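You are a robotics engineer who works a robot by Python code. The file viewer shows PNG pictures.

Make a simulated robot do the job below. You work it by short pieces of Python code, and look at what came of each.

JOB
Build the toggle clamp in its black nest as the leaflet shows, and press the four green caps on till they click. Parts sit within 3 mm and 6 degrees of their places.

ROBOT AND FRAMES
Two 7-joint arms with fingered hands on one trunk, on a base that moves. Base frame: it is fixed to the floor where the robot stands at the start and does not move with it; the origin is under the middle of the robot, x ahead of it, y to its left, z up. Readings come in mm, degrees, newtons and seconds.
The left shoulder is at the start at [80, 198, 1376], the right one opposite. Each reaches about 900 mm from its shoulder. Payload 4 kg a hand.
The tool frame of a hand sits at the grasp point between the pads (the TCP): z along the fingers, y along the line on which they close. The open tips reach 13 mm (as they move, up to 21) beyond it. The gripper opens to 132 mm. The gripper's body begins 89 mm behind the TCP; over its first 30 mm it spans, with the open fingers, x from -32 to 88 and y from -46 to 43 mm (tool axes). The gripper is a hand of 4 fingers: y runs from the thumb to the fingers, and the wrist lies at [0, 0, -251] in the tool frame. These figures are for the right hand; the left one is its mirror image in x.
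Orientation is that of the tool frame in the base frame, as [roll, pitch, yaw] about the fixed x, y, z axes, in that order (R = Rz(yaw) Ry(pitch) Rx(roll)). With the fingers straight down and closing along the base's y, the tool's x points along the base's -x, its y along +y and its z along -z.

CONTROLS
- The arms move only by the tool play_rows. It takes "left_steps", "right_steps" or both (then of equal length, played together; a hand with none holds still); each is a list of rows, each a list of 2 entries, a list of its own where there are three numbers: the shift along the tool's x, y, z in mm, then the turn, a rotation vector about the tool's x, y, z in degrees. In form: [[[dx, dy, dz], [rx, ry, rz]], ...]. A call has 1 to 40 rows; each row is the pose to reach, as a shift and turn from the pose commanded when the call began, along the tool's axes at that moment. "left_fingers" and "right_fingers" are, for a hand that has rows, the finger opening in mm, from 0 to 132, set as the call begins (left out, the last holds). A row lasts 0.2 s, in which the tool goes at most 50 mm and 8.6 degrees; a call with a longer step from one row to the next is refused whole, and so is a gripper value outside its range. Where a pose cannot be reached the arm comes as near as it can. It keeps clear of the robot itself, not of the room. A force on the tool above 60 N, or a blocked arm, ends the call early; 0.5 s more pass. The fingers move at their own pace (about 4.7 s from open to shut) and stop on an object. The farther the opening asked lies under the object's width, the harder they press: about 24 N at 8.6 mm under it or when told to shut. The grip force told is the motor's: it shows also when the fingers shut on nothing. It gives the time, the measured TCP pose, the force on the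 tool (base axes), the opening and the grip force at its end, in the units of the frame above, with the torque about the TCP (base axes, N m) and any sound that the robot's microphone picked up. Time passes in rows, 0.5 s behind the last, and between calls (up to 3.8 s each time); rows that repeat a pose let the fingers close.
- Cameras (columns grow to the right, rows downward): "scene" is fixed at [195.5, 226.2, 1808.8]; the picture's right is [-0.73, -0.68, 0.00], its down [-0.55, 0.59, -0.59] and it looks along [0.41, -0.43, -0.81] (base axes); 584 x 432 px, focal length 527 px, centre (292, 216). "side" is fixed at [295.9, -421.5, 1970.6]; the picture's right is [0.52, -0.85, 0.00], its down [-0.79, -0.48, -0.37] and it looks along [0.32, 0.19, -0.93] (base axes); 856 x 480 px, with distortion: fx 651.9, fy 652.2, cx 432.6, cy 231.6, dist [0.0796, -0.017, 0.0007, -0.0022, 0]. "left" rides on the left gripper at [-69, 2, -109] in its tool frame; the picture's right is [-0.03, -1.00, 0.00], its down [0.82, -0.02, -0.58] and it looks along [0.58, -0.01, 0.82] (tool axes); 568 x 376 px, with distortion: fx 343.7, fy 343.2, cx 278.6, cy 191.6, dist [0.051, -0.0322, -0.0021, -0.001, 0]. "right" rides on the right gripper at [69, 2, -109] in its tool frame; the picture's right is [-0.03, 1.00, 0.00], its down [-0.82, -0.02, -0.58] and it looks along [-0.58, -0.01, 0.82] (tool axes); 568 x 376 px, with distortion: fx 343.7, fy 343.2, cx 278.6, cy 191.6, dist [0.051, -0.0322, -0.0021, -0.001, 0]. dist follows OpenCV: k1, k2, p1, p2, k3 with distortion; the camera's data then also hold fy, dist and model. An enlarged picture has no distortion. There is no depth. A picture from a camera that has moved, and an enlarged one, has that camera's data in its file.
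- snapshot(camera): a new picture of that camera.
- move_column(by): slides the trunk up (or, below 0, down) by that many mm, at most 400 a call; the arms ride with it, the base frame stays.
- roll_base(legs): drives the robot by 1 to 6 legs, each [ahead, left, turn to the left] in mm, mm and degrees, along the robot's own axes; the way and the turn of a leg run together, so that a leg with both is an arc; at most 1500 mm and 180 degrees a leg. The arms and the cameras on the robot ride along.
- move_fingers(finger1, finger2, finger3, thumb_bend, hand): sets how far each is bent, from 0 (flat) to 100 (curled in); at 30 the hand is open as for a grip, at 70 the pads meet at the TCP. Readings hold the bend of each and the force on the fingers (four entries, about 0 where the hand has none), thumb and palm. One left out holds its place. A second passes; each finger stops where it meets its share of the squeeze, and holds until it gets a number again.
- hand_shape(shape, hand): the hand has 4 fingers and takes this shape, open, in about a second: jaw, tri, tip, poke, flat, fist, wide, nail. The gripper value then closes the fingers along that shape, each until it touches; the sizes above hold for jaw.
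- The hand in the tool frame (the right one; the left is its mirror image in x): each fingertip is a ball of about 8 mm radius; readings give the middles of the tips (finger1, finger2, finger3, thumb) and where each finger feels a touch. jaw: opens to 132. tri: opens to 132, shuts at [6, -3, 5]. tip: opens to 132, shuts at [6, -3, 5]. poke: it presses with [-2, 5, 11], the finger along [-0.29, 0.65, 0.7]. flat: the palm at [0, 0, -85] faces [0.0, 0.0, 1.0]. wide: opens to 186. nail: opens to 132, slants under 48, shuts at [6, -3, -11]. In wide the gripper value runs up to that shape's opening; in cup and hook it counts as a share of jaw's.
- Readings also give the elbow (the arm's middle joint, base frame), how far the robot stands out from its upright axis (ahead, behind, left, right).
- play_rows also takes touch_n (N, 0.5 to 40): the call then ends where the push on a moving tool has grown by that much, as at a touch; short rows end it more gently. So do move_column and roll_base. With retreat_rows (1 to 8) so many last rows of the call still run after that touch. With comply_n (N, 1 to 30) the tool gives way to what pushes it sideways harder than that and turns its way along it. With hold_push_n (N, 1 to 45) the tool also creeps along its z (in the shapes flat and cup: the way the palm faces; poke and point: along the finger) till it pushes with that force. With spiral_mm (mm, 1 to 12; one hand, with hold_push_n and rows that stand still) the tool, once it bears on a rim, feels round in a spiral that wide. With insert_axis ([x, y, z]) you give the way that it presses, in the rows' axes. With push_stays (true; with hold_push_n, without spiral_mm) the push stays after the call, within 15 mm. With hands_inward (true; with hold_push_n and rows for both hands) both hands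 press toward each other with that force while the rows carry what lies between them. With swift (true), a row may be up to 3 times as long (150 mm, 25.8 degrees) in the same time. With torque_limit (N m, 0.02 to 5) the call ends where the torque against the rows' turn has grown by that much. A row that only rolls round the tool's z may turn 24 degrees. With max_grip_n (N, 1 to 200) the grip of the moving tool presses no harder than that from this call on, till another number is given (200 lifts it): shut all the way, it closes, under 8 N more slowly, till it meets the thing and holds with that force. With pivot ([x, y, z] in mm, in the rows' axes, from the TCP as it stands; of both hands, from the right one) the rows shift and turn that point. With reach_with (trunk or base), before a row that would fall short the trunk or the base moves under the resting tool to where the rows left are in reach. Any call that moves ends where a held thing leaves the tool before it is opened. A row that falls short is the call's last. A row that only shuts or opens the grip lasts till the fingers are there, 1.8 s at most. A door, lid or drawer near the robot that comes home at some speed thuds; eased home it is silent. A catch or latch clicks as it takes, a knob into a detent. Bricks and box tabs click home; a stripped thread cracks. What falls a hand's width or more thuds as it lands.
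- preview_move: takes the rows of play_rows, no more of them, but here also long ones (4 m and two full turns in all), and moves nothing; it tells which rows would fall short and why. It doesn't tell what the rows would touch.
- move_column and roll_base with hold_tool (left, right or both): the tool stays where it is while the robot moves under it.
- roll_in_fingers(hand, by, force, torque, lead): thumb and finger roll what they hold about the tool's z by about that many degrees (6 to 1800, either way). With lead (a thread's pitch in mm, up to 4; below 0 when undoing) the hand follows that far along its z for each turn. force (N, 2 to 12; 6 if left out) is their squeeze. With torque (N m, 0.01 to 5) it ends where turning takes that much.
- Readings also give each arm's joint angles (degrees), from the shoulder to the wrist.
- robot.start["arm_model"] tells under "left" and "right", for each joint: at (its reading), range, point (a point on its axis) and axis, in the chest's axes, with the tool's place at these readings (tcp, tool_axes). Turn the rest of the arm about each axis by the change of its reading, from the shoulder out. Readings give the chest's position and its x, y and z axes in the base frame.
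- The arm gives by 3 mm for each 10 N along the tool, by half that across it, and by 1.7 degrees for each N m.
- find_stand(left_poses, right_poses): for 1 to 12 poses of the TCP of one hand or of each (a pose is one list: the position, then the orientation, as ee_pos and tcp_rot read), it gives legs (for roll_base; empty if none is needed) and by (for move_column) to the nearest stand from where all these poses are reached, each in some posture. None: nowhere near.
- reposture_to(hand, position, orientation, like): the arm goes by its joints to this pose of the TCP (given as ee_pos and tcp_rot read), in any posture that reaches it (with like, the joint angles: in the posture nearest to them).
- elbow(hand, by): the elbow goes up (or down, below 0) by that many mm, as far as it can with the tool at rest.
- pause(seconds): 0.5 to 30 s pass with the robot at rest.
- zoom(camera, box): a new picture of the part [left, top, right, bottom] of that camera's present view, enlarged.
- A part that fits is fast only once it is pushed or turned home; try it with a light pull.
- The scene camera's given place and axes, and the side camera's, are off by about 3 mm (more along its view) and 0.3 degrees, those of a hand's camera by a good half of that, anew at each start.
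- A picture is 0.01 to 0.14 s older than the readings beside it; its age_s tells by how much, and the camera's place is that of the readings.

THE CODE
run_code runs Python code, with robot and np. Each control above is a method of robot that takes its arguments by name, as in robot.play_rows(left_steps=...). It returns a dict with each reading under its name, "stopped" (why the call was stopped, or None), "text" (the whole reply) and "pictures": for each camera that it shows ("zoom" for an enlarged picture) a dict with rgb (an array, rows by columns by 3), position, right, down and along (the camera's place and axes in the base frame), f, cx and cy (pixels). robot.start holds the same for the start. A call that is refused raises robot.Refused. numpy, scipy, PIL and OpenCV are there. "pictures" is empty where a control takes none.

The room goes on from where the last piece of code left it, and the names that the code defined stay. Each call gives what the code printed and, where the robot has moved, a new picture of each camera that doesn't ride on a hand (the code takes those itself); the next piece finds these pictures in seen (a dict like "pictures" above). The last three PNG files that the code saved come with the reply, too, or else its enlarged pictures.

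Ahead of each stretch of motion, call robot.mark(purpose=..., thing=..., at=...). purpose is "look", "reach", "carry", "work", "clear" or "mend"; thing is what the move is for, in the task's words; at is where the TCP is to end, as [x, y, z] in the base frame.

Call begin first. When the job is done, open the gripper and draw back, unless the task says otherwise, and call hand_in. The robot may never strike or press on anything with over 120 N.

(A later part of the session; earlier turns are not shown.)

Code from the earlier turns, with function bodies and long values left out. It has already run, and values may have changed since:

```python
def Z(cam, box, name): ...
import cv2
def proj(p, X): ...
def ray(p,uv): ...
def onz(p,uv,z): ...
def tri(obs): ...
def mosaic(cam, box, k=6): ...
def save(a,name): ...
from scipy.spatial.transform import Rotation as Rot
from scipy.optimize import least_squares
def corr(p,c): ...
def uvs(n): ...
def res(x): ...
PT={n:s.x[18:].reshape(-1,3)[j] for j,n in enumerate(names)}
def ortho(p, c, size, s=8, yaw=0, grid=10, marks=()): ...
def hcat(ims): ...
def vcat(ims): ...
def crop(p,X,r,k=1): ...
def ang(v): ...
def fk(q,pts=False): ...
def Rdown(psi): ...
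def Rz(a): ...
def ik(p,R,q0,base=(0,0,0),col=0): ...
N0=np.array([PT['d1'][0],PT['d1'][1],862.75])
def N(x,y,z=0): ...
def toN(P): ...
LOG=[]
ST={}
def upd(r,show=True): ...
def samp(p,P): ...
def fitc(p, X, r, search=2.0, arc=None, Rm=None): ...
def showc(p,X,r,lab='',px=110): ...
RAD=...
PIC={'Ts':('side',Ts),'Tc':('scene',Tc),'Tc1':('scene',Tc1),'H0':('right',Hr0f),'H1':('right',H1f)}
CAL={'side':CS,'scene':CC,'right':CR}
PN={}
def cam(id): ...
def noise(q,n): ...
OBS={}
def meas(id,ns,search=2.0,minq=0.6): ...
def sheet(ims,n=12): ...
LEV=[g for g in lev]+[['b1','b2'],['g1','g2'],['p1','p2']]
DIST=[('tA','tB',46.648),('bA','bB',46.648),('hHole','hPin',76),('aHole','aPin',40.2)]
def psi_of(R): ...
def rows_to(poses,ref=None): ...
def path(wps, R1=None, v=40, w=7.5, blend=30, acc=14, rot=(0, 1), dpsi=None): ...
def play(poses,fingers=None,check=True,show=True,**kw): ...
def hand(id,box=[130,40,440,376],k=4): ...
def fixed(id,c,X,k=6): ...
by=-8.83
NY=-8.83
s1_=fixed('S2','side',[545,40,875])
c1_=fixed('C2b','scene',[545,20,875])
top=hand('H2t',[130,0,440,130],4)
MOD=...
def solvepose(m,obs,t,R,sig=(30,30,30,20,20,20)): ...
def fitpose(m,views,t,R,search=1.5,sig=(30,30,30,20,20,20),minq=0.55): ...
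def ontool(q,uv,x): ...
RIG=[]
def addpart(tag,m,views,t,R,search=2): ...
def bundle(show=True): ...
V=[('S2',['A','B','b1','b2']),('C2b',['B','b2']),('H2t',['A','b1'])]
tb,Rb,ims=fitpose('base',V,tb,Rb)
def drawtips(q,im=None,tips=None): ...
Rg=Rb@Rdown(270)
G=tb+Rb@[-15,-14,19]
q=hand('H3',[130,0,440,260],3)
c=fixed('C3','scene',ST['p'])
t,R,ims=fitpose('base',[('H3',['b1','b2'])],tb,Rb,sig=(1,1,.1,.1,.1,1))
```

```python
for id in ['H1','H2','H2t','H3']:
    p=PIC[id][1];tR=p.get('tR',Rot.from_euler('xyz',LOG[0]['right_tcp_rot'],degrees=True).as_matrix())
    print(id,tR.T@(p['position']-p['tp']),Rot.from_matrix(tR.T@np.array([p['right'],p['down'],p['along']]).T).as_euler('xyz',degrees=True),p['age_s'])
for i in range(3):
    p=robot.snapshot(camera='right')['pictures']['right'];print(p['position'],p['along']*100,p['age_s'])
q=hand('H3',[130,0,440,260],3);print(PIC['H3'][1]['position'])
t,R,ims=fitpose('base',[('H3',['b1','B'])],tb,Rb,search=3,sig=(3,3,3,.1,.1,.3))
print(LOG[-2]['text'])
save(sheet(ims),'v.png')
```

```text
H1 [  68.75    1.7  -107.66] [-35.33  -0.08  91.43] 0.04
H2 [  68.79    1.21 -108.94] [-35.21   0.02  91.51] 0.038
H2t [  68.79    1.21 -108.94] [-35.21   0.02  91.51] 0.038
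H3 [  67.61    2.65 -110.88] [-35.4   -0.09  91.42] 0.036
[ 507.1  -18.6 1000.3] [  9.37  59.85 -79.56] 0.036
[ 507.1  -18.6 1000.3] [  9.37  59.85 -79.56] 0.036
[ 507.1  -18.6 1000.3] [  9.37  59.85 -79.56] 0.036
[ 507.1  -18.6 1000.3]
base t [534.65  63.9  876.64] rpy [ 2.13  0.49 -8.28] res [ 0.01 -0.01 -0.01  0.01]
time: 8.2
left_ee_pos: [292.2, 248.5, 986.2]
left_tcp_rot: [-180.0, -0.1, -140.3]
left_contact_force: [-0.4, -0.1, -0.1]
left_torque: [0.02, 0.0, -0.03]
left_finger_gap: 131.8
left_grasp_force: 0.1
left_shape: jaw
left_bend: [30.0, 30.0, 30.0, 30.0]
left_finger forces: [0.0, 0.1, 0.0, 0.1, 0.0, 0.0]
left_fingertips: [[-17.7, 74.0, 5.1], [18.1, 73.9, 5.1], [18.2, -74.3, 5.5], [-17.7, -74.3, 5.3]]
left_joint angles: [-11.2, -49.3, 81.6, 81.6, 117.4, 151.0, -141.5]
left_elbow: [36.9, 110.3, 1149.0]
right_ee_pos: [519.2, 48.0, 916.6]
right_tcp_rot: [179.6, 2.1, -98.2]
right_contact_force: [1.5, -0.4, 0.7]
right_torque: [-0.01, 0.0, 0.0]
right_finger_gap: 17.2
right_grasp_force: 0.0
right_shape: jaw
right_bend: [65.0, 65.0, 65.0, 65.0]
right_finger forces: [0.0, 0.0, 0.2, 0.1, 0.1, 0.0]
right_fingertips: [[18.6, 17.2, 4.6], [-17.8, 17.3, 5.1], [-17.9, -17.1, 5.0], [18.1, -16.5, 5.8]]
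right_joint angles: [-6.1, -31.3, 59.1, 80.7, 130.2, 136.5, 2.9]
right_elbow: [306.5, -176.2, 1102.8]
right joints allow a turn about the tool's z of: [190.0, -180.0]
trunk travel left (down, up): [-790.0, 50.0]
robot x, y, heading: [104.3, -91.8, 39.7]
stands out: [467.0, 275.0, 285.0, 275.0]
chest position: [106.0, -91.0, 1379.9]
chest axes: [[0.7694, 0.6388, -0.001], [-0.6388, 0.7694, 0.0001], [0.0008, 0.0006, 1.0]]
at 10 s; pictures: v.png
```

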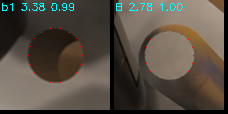

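```python
MP=np.array([68.9,1.6,-109.0]);MR=Rot.from_euler('xyz',[-35.3,-0.05,91.46],degrees=True).as_matrix()
def tcp_from(p):
    Rc=np.array([p['right'],p['down'],p['along']]).T;u_,_,vt=np.linalg.svd(Rc);R=u_@vt@MR.T
    p['tR']=R;p['tp']=p['position']-R@MP
for i in PIC:
    if PIC[i][0]=='right':tcp_from(PIC[i][1])
def noise(q,n):
    q=dict(q);R=Rot.from_rotvec(np.radians(n[3:])).as_matrix()
    q['position']=q['tp']+n[:3]+R@(q['position']-q['tp'])
    for k in ('right','down','along'):q[k]=R@q[k]
    q['tp']=q['tp']+n[:3];q['tR']=R@q['tR']
    return q
def hand(id,box=[130,0,440,300],k=3):
    p=mosaic('right',box,k);tcp_from(p);PIC[id]=('right',p)
    PN[id]=np.r_[ST['p']-p['tp'],np.degrees(Rot.from_matrix(ST['R']@p['tR'].T).as_rotvec())]*0.6
    return cam(id)
def locate(id,ns,search=2.5,setst=True,minq=0.6):
    ims=meas(id,ns,search,minq);ks_=[k for k in OBS if k[0]==id and k[1] in ns];n0=PN[id].copy()
    def f(x):
        PN[id]=x.copy();q=cam(id)
        return np.concatenate([(proj(q,PT[k[1]])-OBS[k][0])*np.linalg.norm(PT[k[1]]-q['position'])/q['f']/0.08 for k in ks_]+[(x-n0)/np.array([.7,.7,.7,.1,.1,.1])])
    s=least_squares(f,n0,loss='soft_l1',f_scale=3);f(s.x);q=cam(id)
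    print('locate',[k[1] for k in ks_],'res',s.fun[:-6]*.08,'tcp',q['tp'],'vs est',q['tp']-ST['p'])
    if setst:ST['p']=q['tp'].copy();ST['R']=q['tR'].copy()
    return ims
import inspect
PSIG=[.7,.7,.7,.1,.1,.1]
def bundle(show=True):
    ns=sorted({n for _,n in OBS});hp=[i for i in PIC if PIC[i][0]=='right' and any(k[0]==i for k in OBS)]
    ids=[i for i in PIC if any(k[0]==i for k in OBS)]
    by=dict((i,[k for k in OBS if k[0]==i]) for i in ids)
    IX={i:[ns.index(k[1]) for k in by[i]] for i in ids};UV={i:np.array([OBS[k][0] for k in by[i]]) for i in ids};SG={i:np.array([OBS[k][1] for k in by[i]])[:,None] for i in ids}
    P0=np.array([PT[n] for n in ns]);o=18+6*len(hp)
    def res(x):
        CAL['side'],CAL['scene'],CAL['right']=x[:18].reshape(3,6).copy()
        for j,i in enumerate(hp):PN[i]=x[18+6*j:24+6*j].copy()
        X=x[o:].reshape(-1,3)
        r=[((proj(cam(i),X[IX[i]])-UV[i])/SG[i]).ravel() for i in ids]
        r+=[x[:12]/np.array([3,3,5,.3,.3,.3]*2),x[12:18]/np.array([1,1,1.5,.17,.17,.17]),x[18:o]/np.tile(PSIG,len(hp)),(X-P0).ravel()/30]
        for g in LEV:
            z=X[[ns.index(n) for n in g],2];r.append((z-z.mean())/0.15)
        r.append([(np.linalg.norm((X[ns.index(a)]-X[ns.index(b)])[:2])-d)/0.1 for a,b,d in DIST])
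        r.append([(np.linalg.norm((X[ns.index(a)]-X[ns.index(b)]))-d)/0.1 for a,b,d in RIG])
        return np.concatenate(r)
    x0=np.r_[CAL['side'],CAL['scene'],CAL['right'],np.concatenate([PN.get(i,np.zeros(6)) for i in hp]),P0.ravel()]
    s=least_squares(res,x0,loss='soft_l1',f_scale=2,max_nfev=12);res(s.x)
    sd=np.sqrt(np.diag(np.linalg.inv(s.jac.T@s.jac)))
    for j,n in enumerate(ns):PT[n]=s.x[o:].reshape(-1,3)[j].copy()
    if show:
        print('rms',np.sqrt(np.mean(s.fun**2)).round(2),'max',np.abs(s.fun).max().round(1),'hand cal',CAL['right'],'+-',sd[12:18]);print({i:PN[i] for i in hp[-4:]})
def brief(r):
    skip=('left_','chest','stands','robot x','right_elbow','trunk travel','right_joint angles','right joints','right_shape','right_tcp_rot')
    print(' | '.join(l for l in r['text'].split('\n') if not l.startswith(skip)).replace('right_',''))
def play(poses,fingers=None,check=False,show=True,**kw):
    rows=rows_to(poses);p0=ST['p'].copy()
    if check:
        pv=robot.preview_move(right_steps=rows)
        if 'every row is in reach' not in pv['text']:raise Exception(pv['text'])
    if fingers is not None:kw['right_fingers']=fingers
    r=upd(robot.play_rows(right_steps=rows,**kw),False)
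    if show:brief(r)
    P,Q=poses[-1];e=ST['p']-P;er=Rot.from_matrix(ST['R']@Q.T).as_rotvec()
    w=0.5 if np.linalg.norm(P-p0)>80 else 0.15
    if r['stopped'] or 'hold_push_n' in kw or 'comply_n' in kw or np.abs(e).max()>4:
        W=np.ones(3) if ('comply_n' in kw or 'spiral_mm' in kw or np.abs(e[:2]).max()>3) else np.array([w,w,1])
    else:W=w
    ST['p']=P+e*W;ST['R']=Rot.from_rotvec(er*(w if np.degrees(np.linalg.norm(er))<1 else 1)).as_matrix()@Q
    print('  rows',len(rows),'stopped',r['stopped'],'read-aim',e,np.degrees(er))
    return r
def still(n=1):return [(ST['p'].copy(),ST['R'].copy())]*n
PN['H3']=np.zeros(6);meas('H3',['m_b1','m_B'],3);bundle()
tb,Rb,ims=fitpose('base',V,tb,Rb)
ST['p']=cam('H3')['tp'];ST['R']=cam('H3')['tR']
g=Rb.T@(ST['p']-tb);print('tcp in plate',g)
G=tb+Rb@[-15,-13.7,g[2]]
r=play([(G,ST['R'])]*4,fingers=0,max_grip_n=24)
```

```text
rms 0.2 max 1.1 hand cal [ 0.61 -0.45 -0.29 -0.04  0.    0.04] +- [0.63 0.8  1.12 0.09 0.1  0.11]
{'H0': array([ 0.31,  0.26, -0.09, -0.02,  0.02,  0.02]), 'H1': array([-0.52,  0.02,  0.41,  0.03, -0.03, -0.02]), 'H2t': array([-0.03,  0.54,  0.12,  0.02, -0.  , -0.01]), 'H3': array([ 0.32, -0.76, -0.56, -0.02,  0.  , -0.  ])}
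base t [534.88  63.14 876.48] rpy [ 2.14  0.43 -8.18] res [-0.01  0.02 -0.   -0.02  0.02  0.   -0.   -0.01 -0.   -0.02  0.01  0.02  0.01 -0.02 -0.01  0.02]
tcp in plate [-15.   -12.28  17.08]
time: 11.7 | ee_pos: [518.3, 49.4, 894.0] | contact_force: [0.3, -0.8, 0.9] | mean force: [0.38, -0.18, 0.03] | torque: [-0.01, 0.01, -0.01] | finger_gap: 4.2 | grasp_force: 24.4 | bend: [70.0, 70.0, 70.0, 69.0] | finger forces: [21.9, 21.6, 21.0, 0.0, 22.6, 0.0] | fingertips: [[18.1, 9.7, 5.2], [-18.2, 9.6, 3.1], [-18.4, -7.5, 4.3], [17.7, -7.7, 3.5]] | touch: [[18.0, 5.1, 5.0], [-17.9, 3.6, 3.8], [-18.0, -3.5, 4.0], [18.1, -2.5, 4.6]]
  rows 4 stopped None read-aim [ 0.18 -1.68  0.85] [-0.16  0.16 -0.03]
at 12 s; pictures: scene, side
```

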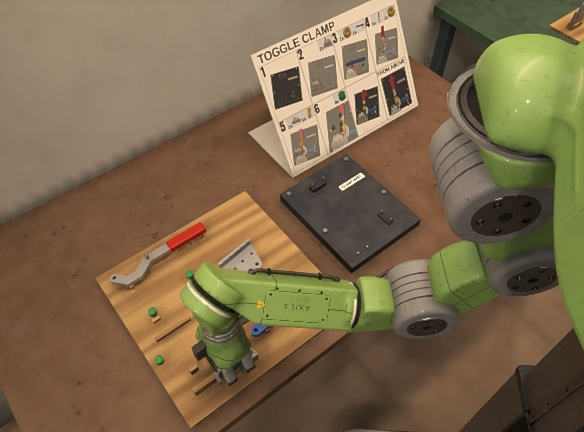

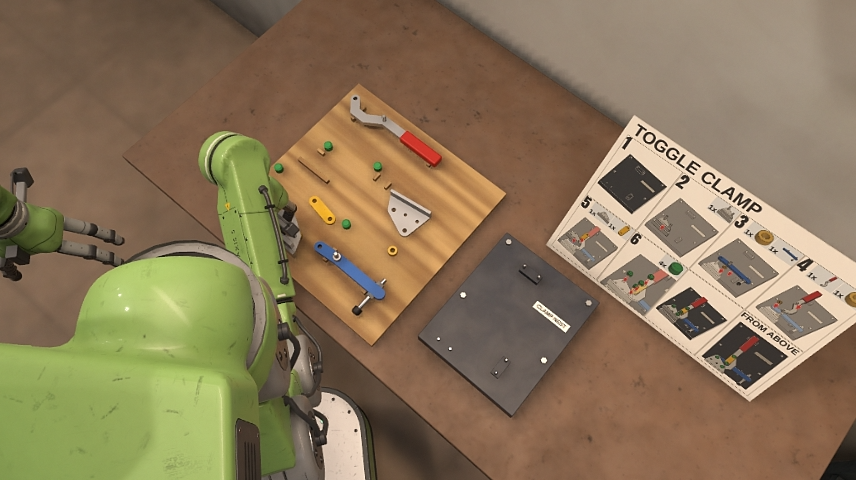

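```python
def nestframe():
    global N0,NY
    NY=ang((PT['p1']+PT['p2'])/2-(PT['d1']+PT['d2'])/2)-ang([194,-37]);N0=(PT['d1']+PT['d2'])/2+Rz(NY)@[0,13,0];N0[2]=PT['cNL'][2]
    NY=ang(PT['n2']-PT['n1']+PT['n3']-PT['n4'])
    print('nest',N0,NY,[toN(PT[k]) for k in ('d2','g1','g2','p1','p2')])
nestframe()
T=N(-15,-13.7,23)
robot.mark(purpose='carry',thing='grey base plate onto the two dowels of the nest',at=[float(v) for v in T])
p=ST['p'];Hh=N(-16,-13.7,23+26)
r=play(path([[p[0],p[1],962],[Hh[0],Hh[1],958],Hh],Rdown(270+NY),v=36,acc=10,blend=28,rot=(0.2,0.8)),check=True)
q=hand('H4',[40,0,520,376],3);c=fixed('C4','scene',N(0,-20,25));s_=fixed('S4','side',N(0,-20,25))
save(hcat([cv2.resize(q['rgb'],None,fx=.75,fy=.75,interpolation=cv2.INTER_AREA),vcat([c['rgb'],s_['rgb'][:,130:720]])]),'v.png')
```

```text
nest [ 503.99 -303.79  865.15] -8.878970328258072 [array([  0.01, -26.01,   6.28]), array([  44.75, -110.04,   15.83]), array([  17.36, -110.05,   15.84]), array([193.43, -34.11,  23.75]), array([193.45, -65.57,  23.77])]
Traceback (most recent call last):
  File "code19", line 11, in <module>
    r=play(path([[p[0],p[1],962],[Hh[0],Hh[1],958],Hh],Rdown(270+NY),v=36,acc=10,blend=28,rot=(0.2,0.8)),check=True)
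  File "code18", line 59, in play
    if 'every row is in reach' not in pv['text']:raise Exception(pv['text'])
                                                 ^^^^^^^^^^^^^^^^^^^^^^^^^^^
Exception: right hand would fall short: row 7, 8, 9, 10, 11, 12, 13, 14, 15, 16, 17 (row 7: the arm would meet the robot's body; short by 30.0 mm and 0.0 degrees; another posture of the arm reaches the last pose; with reach_with the robot looks for a place from which the rows are in reach)
right fingertips at the last pose, as now bent (base frame): [[474.0, -331.0, 908.0], [480.0, -296.0, 909.0], [497.0, -299.0, 909.0], [491.0, -334.0, 909.0]]
at 12 s; pictures: scene, side
```

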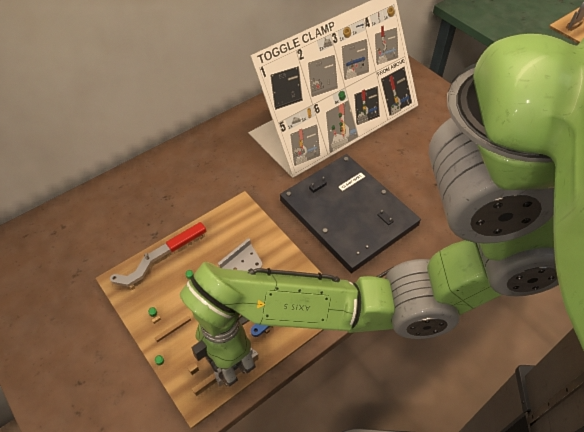

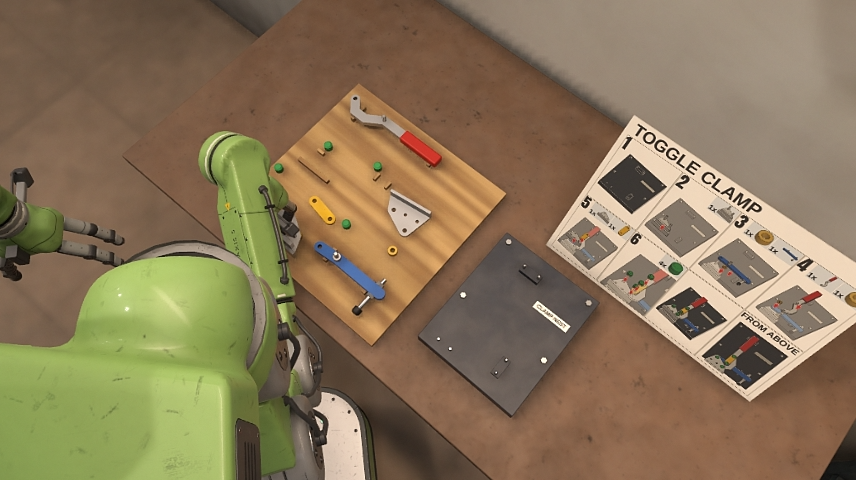

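```python
def pv(ps):
    t=robot.preview_move(right_steps=rows_to(ps))['text'].split('\n')[0];return t[:230]
p=ST['p']
for xm in (540,570,600,640):
    for z in (950,):
        ps=path([[p[0],p[1],z],[xm,-90,z],[xm,-270,z],[Hh[0],Hh[1],z-15],T],Rdown(270+NY),v=36,acc=10,blend=40,rot=(0.2,0.8))
        t=pv(ps);print(xm,z,len(ps),t)
        import re
        m=re.search(r'\(row (\d+)',t)
        if m:print('   at',ps[int(m.group(1))-1][0])
```

```text
540 950 17 right hand would fall short: row 10 (row 10: the arm would meet the robot's body; short by 22.0 mm and 0.0 degrees; another posture of the arm reaches the last pose; with reach_with the robot looks for a place from which the rows 
   at [ 540.   -191.14  950.  ]
570 950 18 every row is in reach
600 950 19 every row is in reach
640 950 20 every row is in reach
at 12 s; pictures: scene, side
```

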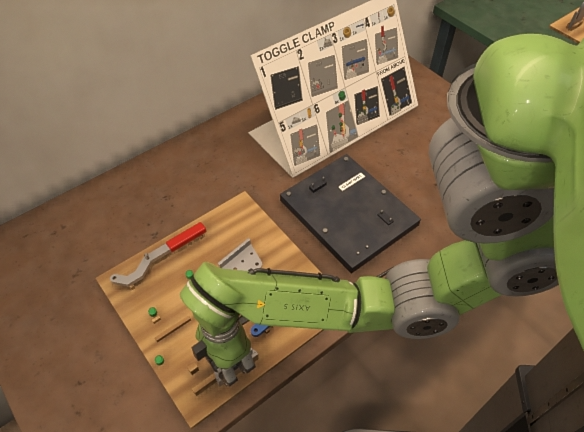

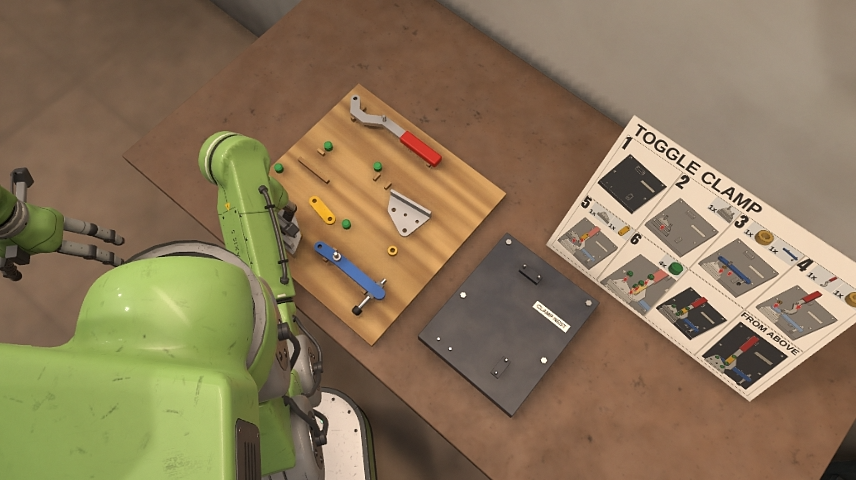

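```python
r=play(path([[p[0],p[1],955],[580,-90,955],[575,-260,950],[Hh[0],Hh[1],935],Hh],Rdown(270+NY),v=36,acc=10,blend=40,rot=(0.2,0.8)),check=True)
q=hand('H4',[40,0,520,376],3);c=fixed('C4','scene',N(0,-20,25));s_=fixed('S4','side',N(0,-20,25))
save(hcat([cv2.resize(q['rgb'],None,fx=.75,fy=.75,interpolation=cv2.INTER_AREA),vcat([c['rgb'],s_['rgb'][:,130:720]])]),'v.png')
```

```text
time: 14.3 | ee_pos: [551.2, -27.8, 955.7] | contact_force: [0.1, 0.2, -3.6] | torque: [0.01, 0.02, 0.01] | finger_gap: 4.2 | grasp_force: 24.0 | bend: [70.0, 70.0, 70.0, 69.0] | finger forces: [22.1, 21.7, 21.1, 0.0, 22.7, 0.0] | fingertips: [[18.1, 9.7, 5.2], [-18.2, 9.6, 3.1], [-18.4, -7.5, 4.3], [17.7, -7.7, 3.5]] | touch: [[17.9, 5.6, 5.4], [-18.4, 4.2, 3.7], [-17.8, -3.7, 4.1], [17.6, -3.1, 4.7]] | the right upper arm leant on something, up to 102 N | hardest press of base, trunk or arm so far: 96 N | stops so far: 1 | stopped in row 7 (right hand): the arm was blocked (upper arm on the robot's body); the commanded pose is now the measured one
  rows 17 stopped stopped in row 7 (right hand): the arm was blocked (upper arm on the robot's body); the commanded pose is now the measured one read-aim [ 65.14 287.05  41.55] [2.05 0.2  1.09]
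at 14 s; hardest press of base, trunk or arm so far: 96 N; pictures: scene, side, v.png
```

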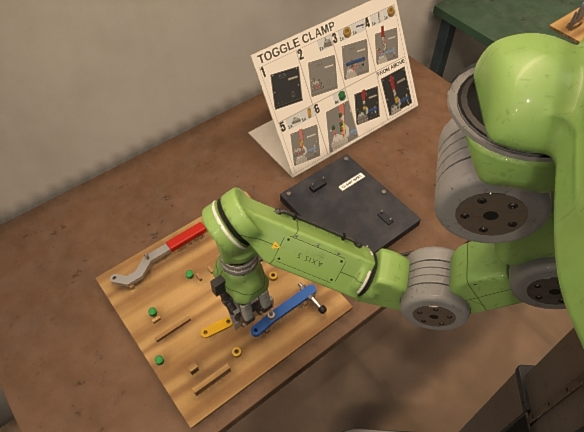

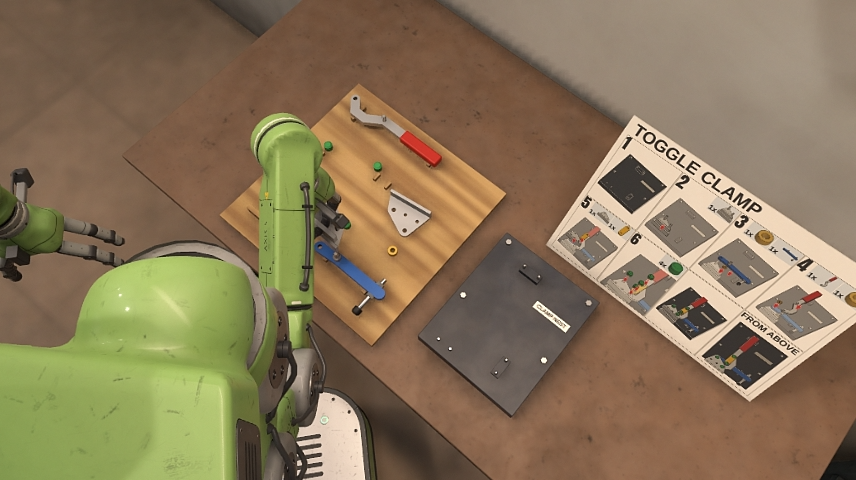

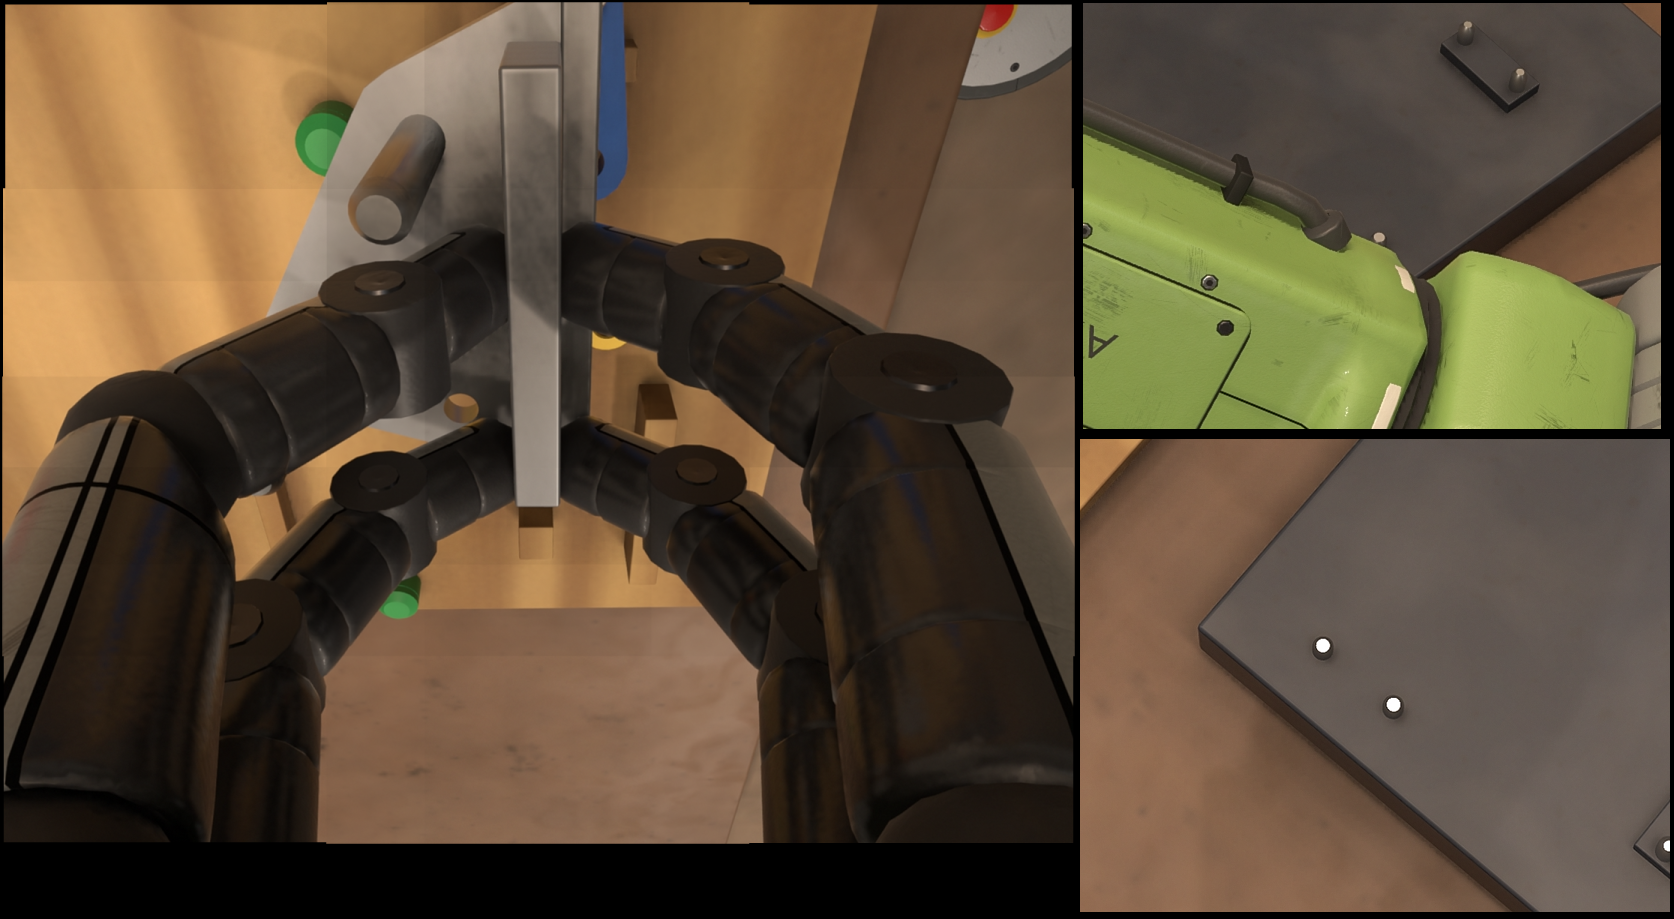

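```python
r=LOG[-1];print(r['text'])
for r_ in LOG:
    qq=np.array(r_['right_joint angles']);print(qq,fk(qq,True)[2][2])
a=mosaic('scene',[380,20,584,432],k=2.2);b=mosaic('side',[0,230,400,480],k=2.2)
save(hcat([a['rgb'],b['rgb']]),'v.png')
```

```text
time: 14.3
left_ee_pos: [291.9, 248.3, 985.7]
left_tcp_rot: [179.9, -0.2, -140.3]
left_contact_force: [0.0, 0.8, -0.3]
left_torque: [-0.03, 0.01, 0.02]
left_finger_gap: 131.8
left_grasp_force: 0.1
left_shape: jaw
left_bend: [30.0, 30.0, 30.0, 30.0]
left_finger forces: [0.0, 0.1, 0.0, 0.1, 0.1, 0.0]
left_fingertips: [[-17.7, 74.0, 5.1], [18.1, 73.9, 5.1], [18.2, -74.3, 5.5], [-17.7, -74.3, 5.3]]
left_joint angles: [-11.1, -49.3, 81.5, 81.5, 117.4, 150.9, -141.4]
left_elbow: [34.3, 106.6, 1149.8]
right_ee_pos: [551.2, -27.8, 955.7]
right_tcp_rot: [179.5, 2.0, -97.8]
right_contact_force: [0.1, 0.2, -3.6]
right_torque: [0.01, 0.02, 0.01]
right_finger_gap: 4.2
right_grasp_force: 24.0
right_shape: jaw
right_bend: [70.0, 70.0, 70.0, 69.0]
right_finger forces: [22.1, 21.7, 21.1, 0.0, 22.7, 0.0]
right_fingertips: [[18.1, 9.7, 5.2], [-18.2, 9.6, 3.1], [-18.4, -7.5, 4.3], [17.7, -7.7, 3.5]]
right_touch: [[17.9, 5.6, 5.4], [-18.4, 4.2, 3.7], [-17.8, -3.7, 4.1], [17.6, -3.1, 4.7]]
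right_joint angles: [8.8, -41.2, 71.0, 82.1, 124.8, 144.3, -17.9]
right_elbow: [298.6, -188.5, 1128.1]
right joints allow a turn about the tool's z of: [200.0, -10.0]
the right upper arm leant on something, up to 102 N
trunk travel left (down, up): [-790.0, 50.0]
robot x, y, heading: [104.3, -91.8, 39.7]
stands out: [457.0, 275.0, 284.0, 310.0]
chest position: [107.1, -91.5, 1380.0]
chest axes: [[0.7694, 0.6388, -0.0011], [-0.6388, 0.7694, 0.0005], [0.0012, 0.0003, 1.0]]
hardest press of base, trunk or arm so far: 96 N
stops so far: 1
stopped in row 7 (right hand): the arm was blocked (upper arm on the robot's body); the commanded pose is now the measured one
[  8.  -38.3  75.   80.6 108.5 160.9  10.6] [ -24.34 -182.88 -131.69]
[-11.8 -21.7  60.8  70.6 125.2 141.2   5.6] [  17.98 -210.06 -155.88]
[ -6.1 -31.3  59.1  80.7 130.2 136.5   2.9] [  -8.   -206.64 -143.37]
[ -6.5 -29.3  54.4  80.6 133.4 131.6   6.6] [  -2.91 -206.67 -146.32]
[ -6.6 -29.6  54.5  80.8 133.3 131.7   6.6] [  -3.65 -206.9  -145.89]
[  8.8 -41.2  71.   82.1 124.8 144.3 -17.9] [ -30.59 -180.44 -126.26]
at 14 s; hardest press of base, trunk or arm so far: 96 N; pictures: v.png
```

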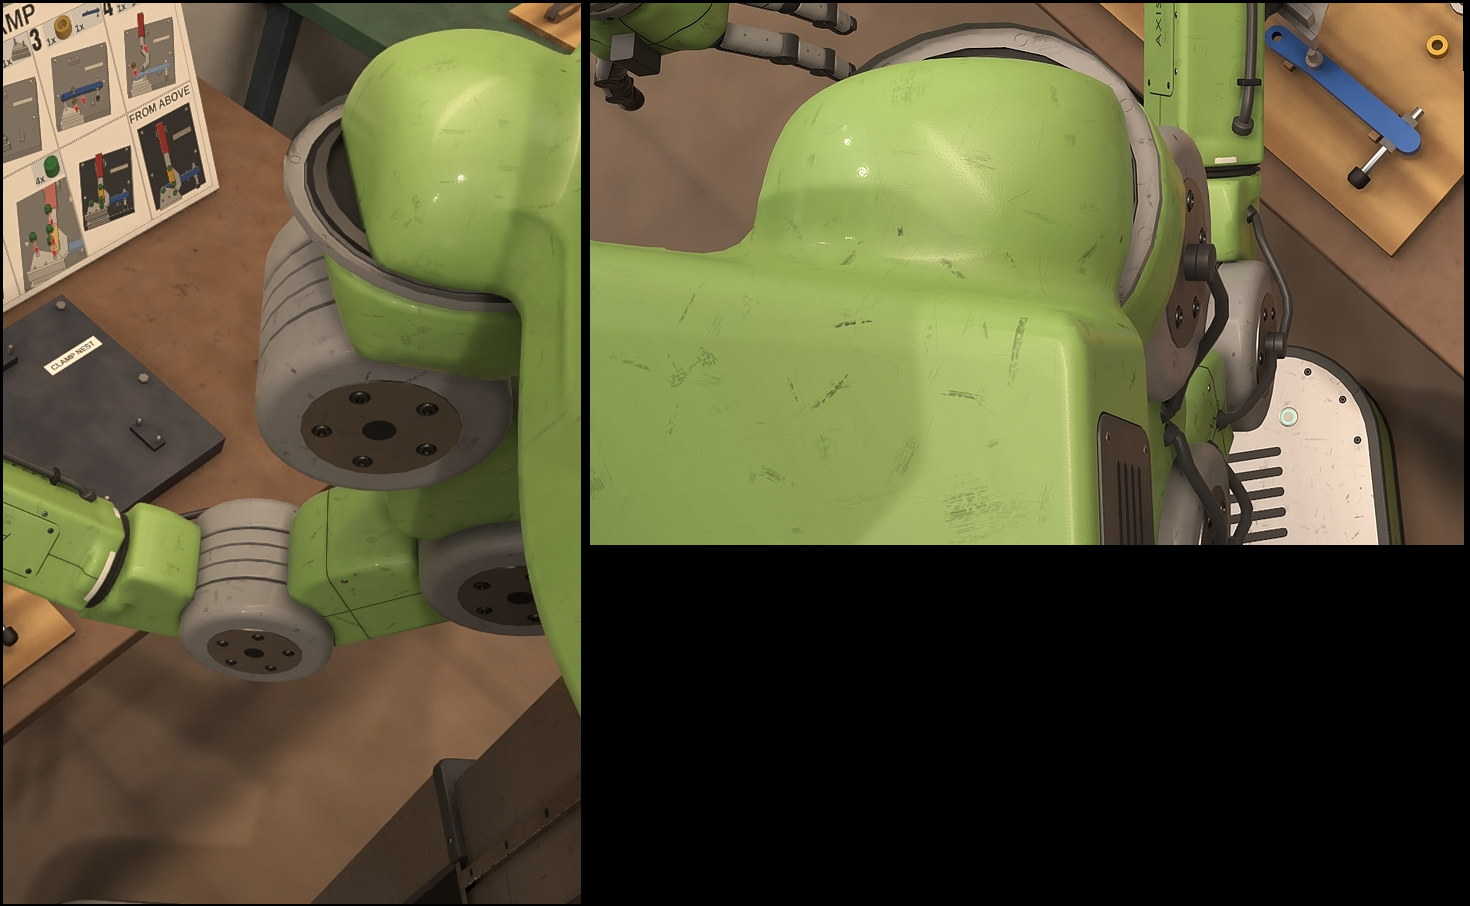

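```python
aC=corr(a,CAL['scene']);bC=corr(b,CAL['side']);r=LOG[-1]
cp=np.array(r['chest position']);cA=np.array(r['chest axes'])
X,e=tri([(aC,(522,228)),(bC,(1078-588,328))]);print('corner',cA@(X-cp),e)
xf=(cA@(X-cp))[0]
for uv in [(520,300),(519,400),(520,480),(523,540),(535,595),(555,650),(580,705)]:
    o,d=ray(aC,uv);o=cA@(o-cp);d=cA@d;print(uv,o+d*(xf-o[0])/d[0])
def ik3(p,psi,j3,sh,hd,cz):
    B=Rz(hd);b=np.array([sh[0],sh[1],cz])-B@[78.5,-197.3,0];pc=B.T@(np.array(p)-b);Rc=B.T@Rdown(psi)
    def mk(v):return np.r_[v[:2],j3,v[2:]]
    def f(v):
        a_,b_=fk(mk(v));return np.r_[a_-pc,300*Rot.from_matrix(b_@Rc.T).as_rotvec()]
    s=least_squares(f,[40,0,80,125,140,200-psi],bounds=([-107,-66,2,0,0,-400],[107,124,147,164,164,400]));return mk(s.x),np.linalg.norm(s.fun)
for sh,cz in [((293,-193),1380),((293,-193),1425),((233,-170),1380)]:
    print(sh,cz)
    for n,p_,psi in [('now',(551,-28,956),261),('baseN',(486,-315,888),261),('baseNup',(486,-315,935),261),('Bup',(500,-354,940),180),('arm',(528,-130,872),261),('armUp',(560,-200,930),261),('handle',(813,-14,872),261)]:
        print('  ',n,*[(ik3(p_,psi,j3,sh,39.7,cz)[0].round(0),round(ik3(p_,psi,j3,sh,39.7,cz)[1])) for j3 in (0,25)])
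save(np.zeros((8,8,3),np.uint8),'v.png')
```

```text
corner [  35.16 -220.12   59.14] [5.828678422889236, 5.8286784228893715]
(520, 300) [  35.16 -181.79   48.73]
(519, 400) [  35.16 -143.66   25.28]
(520, 480) [  35.16 -112.59    8.18]
(523, 540) [ 35.16 -88.57  -2.64]
(535, 595) [ 35.16 -63.02  -5.  ]
(555, 650) [ 35.16 -35.87  -1.2 ]
(580, 705) [35.16 -9.27  5.84]
(293, -193) 1380
   now (array([  7.,  -5.,   0., 128., 106., 164., -33.]), 38) (array([  7., -17.,  25., 113., 106., 164., -33.]), 27)
   baseN (array([ 72., -17.,   0., 131., 117., 151., -86.]), 0) (array([ 72., -31.,  25., 117., 123., 143., -80.]), 0)
   baseNup (array([ 72., -17.,   0., 138., 106., 164., -98.]), 19) (array([ 72., -30.,  25., 124., 106., 164., -98.]), 8)
   Bup (array([ 78., -12.,   0., 133., 106., 164., -22.]), 26) (array([ 78., -24.,  25., 119., 106., 164., -22.]), 14)
   arm (array([ 25., -15.,   0., 127., 123., 145., -33.]), 0) (array([ 25., -29.,  25., 112., 127., 138., -29.]), 0)
   armUp (array([ 41., -11.,   0., 131., 106., 164., -67.]), 19) (array([ 41., -23.,  25., 117., 106., 164., -67.]), 8)
   handle (array([ 21.,  40.,   0.,  52., 143., 113.,  -9.]), 0) (array([ 21.,  31.,  25.,  31., 147., 106.,  -5.]), 0)
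(293, -193) 1425
   now (array([  7.,  -3.,   0., 122., 106., 164., -33.]), 5) (array([  7., -16.,  25., 107., 111., 158., -27.]), 0)
   baseN (array([ 72., -19.,   0., 124., 131., 132., -72.]), 0) (array([ 72., -33.,  25., 109., 135., 127., -69.]), 0)
   baseNup (array([ 72., -17.,   0., 131., 117., 152., -87.]), 0) (array([ 72., -31.,  25., 117., 123., 144., -81.]), 0)
   Bup (array([ 78., -11.,   0., 127., 112., 158., -16.]), 0) (array([ 78., -25.,  25., 113., 119., 149.,  -9.]), 0)
   arm (array([ 25., -17.,   0., 119., 134., 128., -22.]), 0) (array([ 25., -30.,  25., 104., 137., 123., -19.]), 0)
   armUp (array([ 41., -11.,   0., 125., 116., 152., -56.]), 0) (array([ 41., -24.,  25., 110., 122., 145., -50.]), 0)
   handle (array([ 21.,  42.,   0.,  40., 150.,  99.,  -2.]), 0) (array([ 21.,  38.,  25.,   9., 155.,  86.,   3.]), 0)
(233, -170) 1380
   now (array([ 16.,   3.,   0., 119., 106., 164., -41.]), 35) (array([ 16.,  -8.,  25., 104., 106., 164., -41.]), 23)
   baseN (array([ 70.,  -6.,   0., 121., 115., 154., -86.]), 0) (array([ 70., -20.,  25., 107., 121., 147., -80.]), 0)
   baseNup (array([ 70.,  -6.,   0., 128., 106., 164., -95.]), 23) (array([ 70., -18.,  25., 113., 106., 164., -95.]), 12)
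   Bup (array([ 74.,  -1.,   0., 122., 106., 164., -19.]), 26) (array([ 74., -13.,  25., 107., 106., 164., -19.]), 14)
   arm (array([ 32.,  -6.,   0., 118., 121., 146., -42.]), 0) (array([ 32., -19.,  25., 103., 126., 140., -37.]), 0)
   armUp (array([ 45.,   0.,   0., 120., 106., 164., -71.]), 18) (array([ 45., -12.,  25., 105., 106., 164., -71.]), 6)
   handle (array([ 25.,  61.,   0.,  13., 155.,  86.,  -1.]), 7) (array([ 25.,  47.,  25.,   2., 155.,  85.,  -1.]), 19)
at 14 s; hardest press of base, trunk or arm so far: 96 N; pictures: v.png
```

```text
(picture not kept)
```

```python
def jq():
    r=ST['r'];print('   q',r['right_joint angles'],'chest z',r['chest position'][2])
robot.mark(purpose='mend',thing='room for the arm while carrying the grey base plate',at=[530,-85,950])
r=play(path([[605,7,950]],v=9,acc=4),check=True,show=False);jq()
if not r['stopped']:
    r=upd(robot.roll_base(legs=[[14,172,-27.7]]),False);brief(r);jq();print(r['robot x, y, heading'],r['right_tcp_rot'])
```

```text
rows 10 stopped None read-aim [ 1.4 -1.7  0.7] [-0.01 -0.1  -0.  ]
   q [8.5, -25.3, 66.4, 70.1, 126.2, 142.4, -16.1] chest z 1381.1
time: 19.6 | ee_pos: [532.2, -78.8, 951.0] | contact_force: [-0.5, 0.5, -4.0] | torque: [0.02, 0.0, -0.01] | finger_gap: 3.8 | grasp_force: 24.1 | bend: [70.0, 70.0, 70.0, 69.0] | finger forces: [22.8, 20.7, 20.0, 0.0, 23.6, 0.0] | fingertips: [[18.1, 9.7, 5.2], [-18.2, 9.6, 3.1], [-17.2, -8.5, 5.1], [19.0, -8.2, 3.3]] | touch: [[18.9, 4.8, 5.0], [-17.7, 3.6, 3.8], [-18.1, -4.1, 4.7], [17.8, -3.2, 4.3]] | hardest press of base, trunk or arm so far: 96 N | stops so far: 1
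   q [8.4, -25.3, 66.4, 70.1, 126.2, 142.4, -16.1] chest z 1381.0
[42.6, 67.5, 12.1] [179.6, 2.1, -125.5]
at 20 s; hardest press of base, trunk or arm so far: 96 N; pictures: scene, side
```

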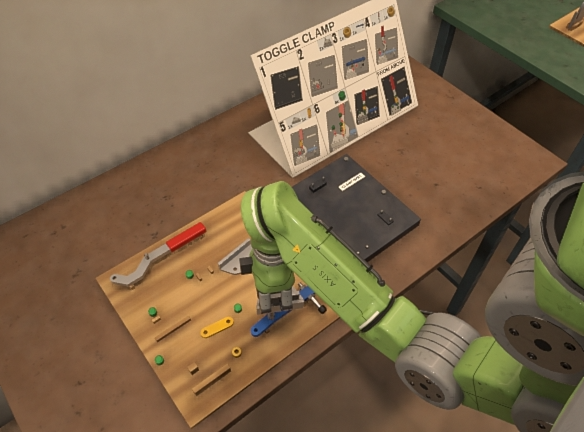

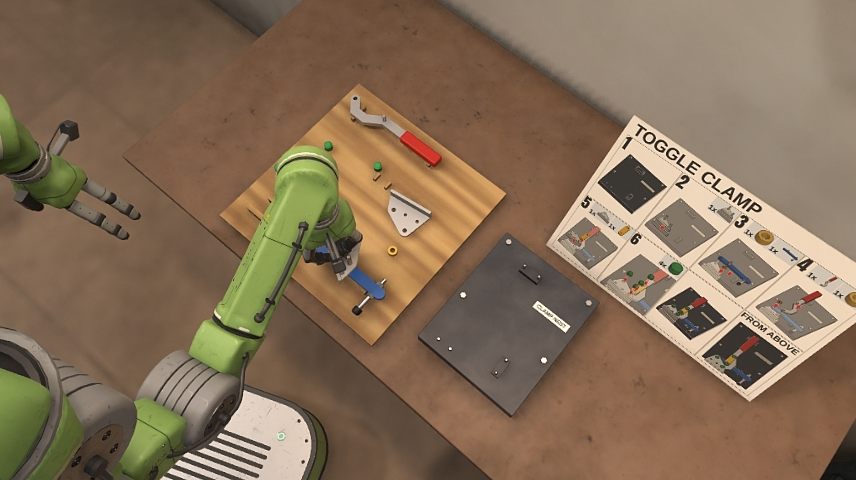

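```python
r=ST['r'];print(r['right_elbow'])
def shoulder():
    r=ST['r'];return np.array(r['chest position'])+np.array(r['chest axes']).T@[78.5,-197.3,0]
sh=shoulder();print(sh)
for j3 in (66,55,45,35):
    qq,e=ik3(ST['p'],235,j3,sh,12.1,sh[2]);print(qq.round(0),round(e,1),fk(qq,True)[2][3,2]+sh[2])
r=upd(robot.elbow(hand='right',by=-38),False);brief(r);jq();print(r['right_elbow'])
```

```text
[229.6, -105.4, 1126.7]
[ 163.32 -108.36 1380.98]
[  8. -24.  66.  69. 123. 144. -17.] 0.0 1127.4609088246705
[  8. -18.  55.  78. 116. 152. -24.] 0.0 1108.9021942476365
[  8. -13.  45.  85. 109. 161. -32.] 0.0 1094.4375363898198
[  8.  -8.  35.  92. 106. 164. -35.] 6.9 1081.176741197699
time: 20.4 | ee_pos: [531.2, -80.7, 950.9] | contact_force: [0.7, 0.4, -2.6] | torque: [0.05, -0.01, 0.0] | finger_gap: 3.8 | grasp_force: 24.5 | bend: [70.0, 70.0, 70.0, 69.0] | finger forces: [22.7, 20.7, 20.1, 0.0, 23.7, 0.0] | fingertips: [[18.1, 9.7, 5.2], [-18.2, 9.6, 3.1], [-17.2, -8.5, 5.1], [19.0, -8.2, 3.3]] | touch: [[19.1, 4.7, 5.9], [-18.4, 4.2, 3.5], [-18.1, -3.9, 4.9], [18.1, -3.1, 4.3]] | hardest press of base, trunk or arm so far: 96 N | stops so far: 1
   q [8.5, -24.9, 65.9, 70.9, 125.2, 143.8, -17.1] chest z 1377.6
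[230.7, -107.8, 1120.7]
at 20 s; hardest press of base, trunk or arm so far: 96 N; pictures: scene, side
```

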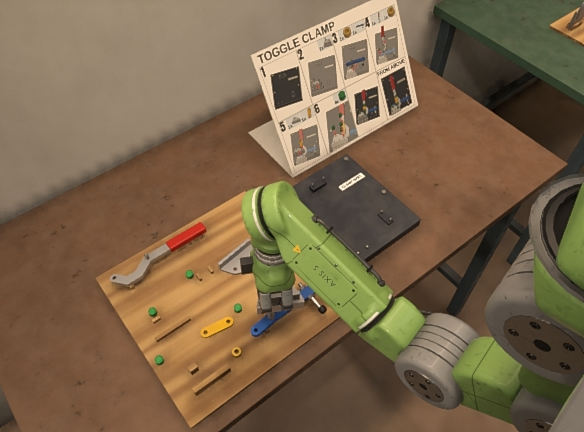

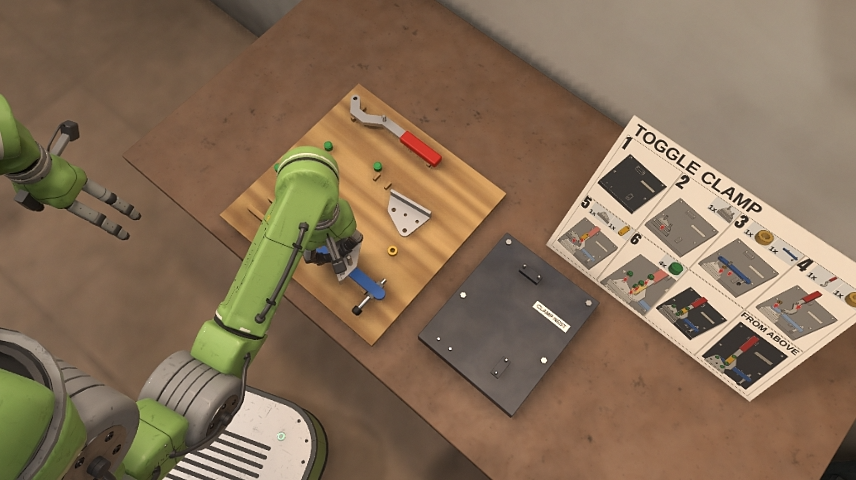

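```python
sh=shoulder()
def pol(D,az,z):return np.array([sh[0]+D*np.cos(np.radians(az)),sh[1]+D*np.sin(np.radians(az)),z])
Rk=Rdown(250)
for z in (945,890):
  for az in (10,0,-10,-20,-30,-40):
    ps=[(pol(420,a_,z),Rk) for a_ in np.linspace(4,az,6)];Ds=list(range(410,200,-10));ps+=[(pol(D,az,z),Rk) for D in Ds]
    t=pv(ps);m=re.search(r'\(row (\d+): ([^;]*)',t)
    print(z,az,(Ds[int(m.group(1))-7],m.group(2)) if m else t)
```

```text
945 10 every row is in reach
945 0 (240, "the arm would meet the robot's body")
945 -10 (240, "the arm would meet the robot's body")
945 -20 (240, "the arm would meet the robot's body")
945 -30 (260, "the arm would meet the robot's body")
945 -40 (220, "the arm would meet the robot's body")
890 10 every row is in reach
890 0 every row is in reach
890 -10 every row is in reach
890 -20 every row is in reach
890 -30 (210, "the arm would meet the robot's body")
890 -40 every row is in reach
at 20 s; hardest press of base, trunk or arm so far: 96 N; pictures: scene, side
```

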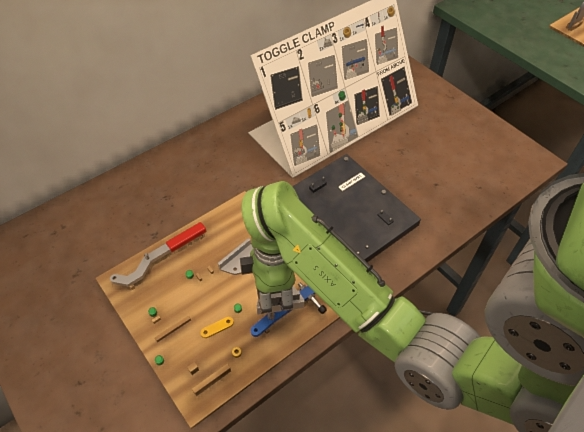

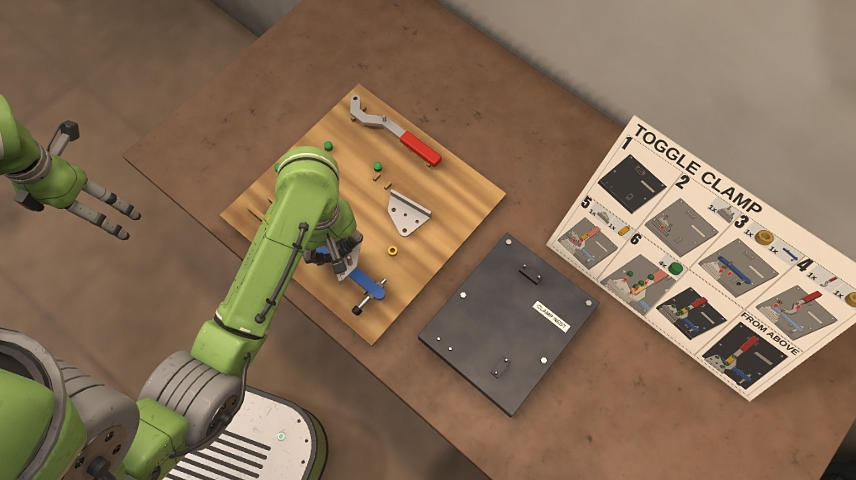

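```python
q=hand('H5',[40,0,520,300],3);c=fixed('C5','scene',ST['p']+[0,0,-15]);s_=fixed('S5','side',ST['p']+[0,0,-15])
save(hcat([cv2.resize(q['rgb'],None,fx=.75,fy=.75,interpolation=cv2.INTER_AREA),vcat([c['rgb'],s_['rgb'][:,130:720]])]),'v.png')
```

```text
at 20 s; hardest press of base, trunk or arm so far: 96 N; pictures: v.png
```

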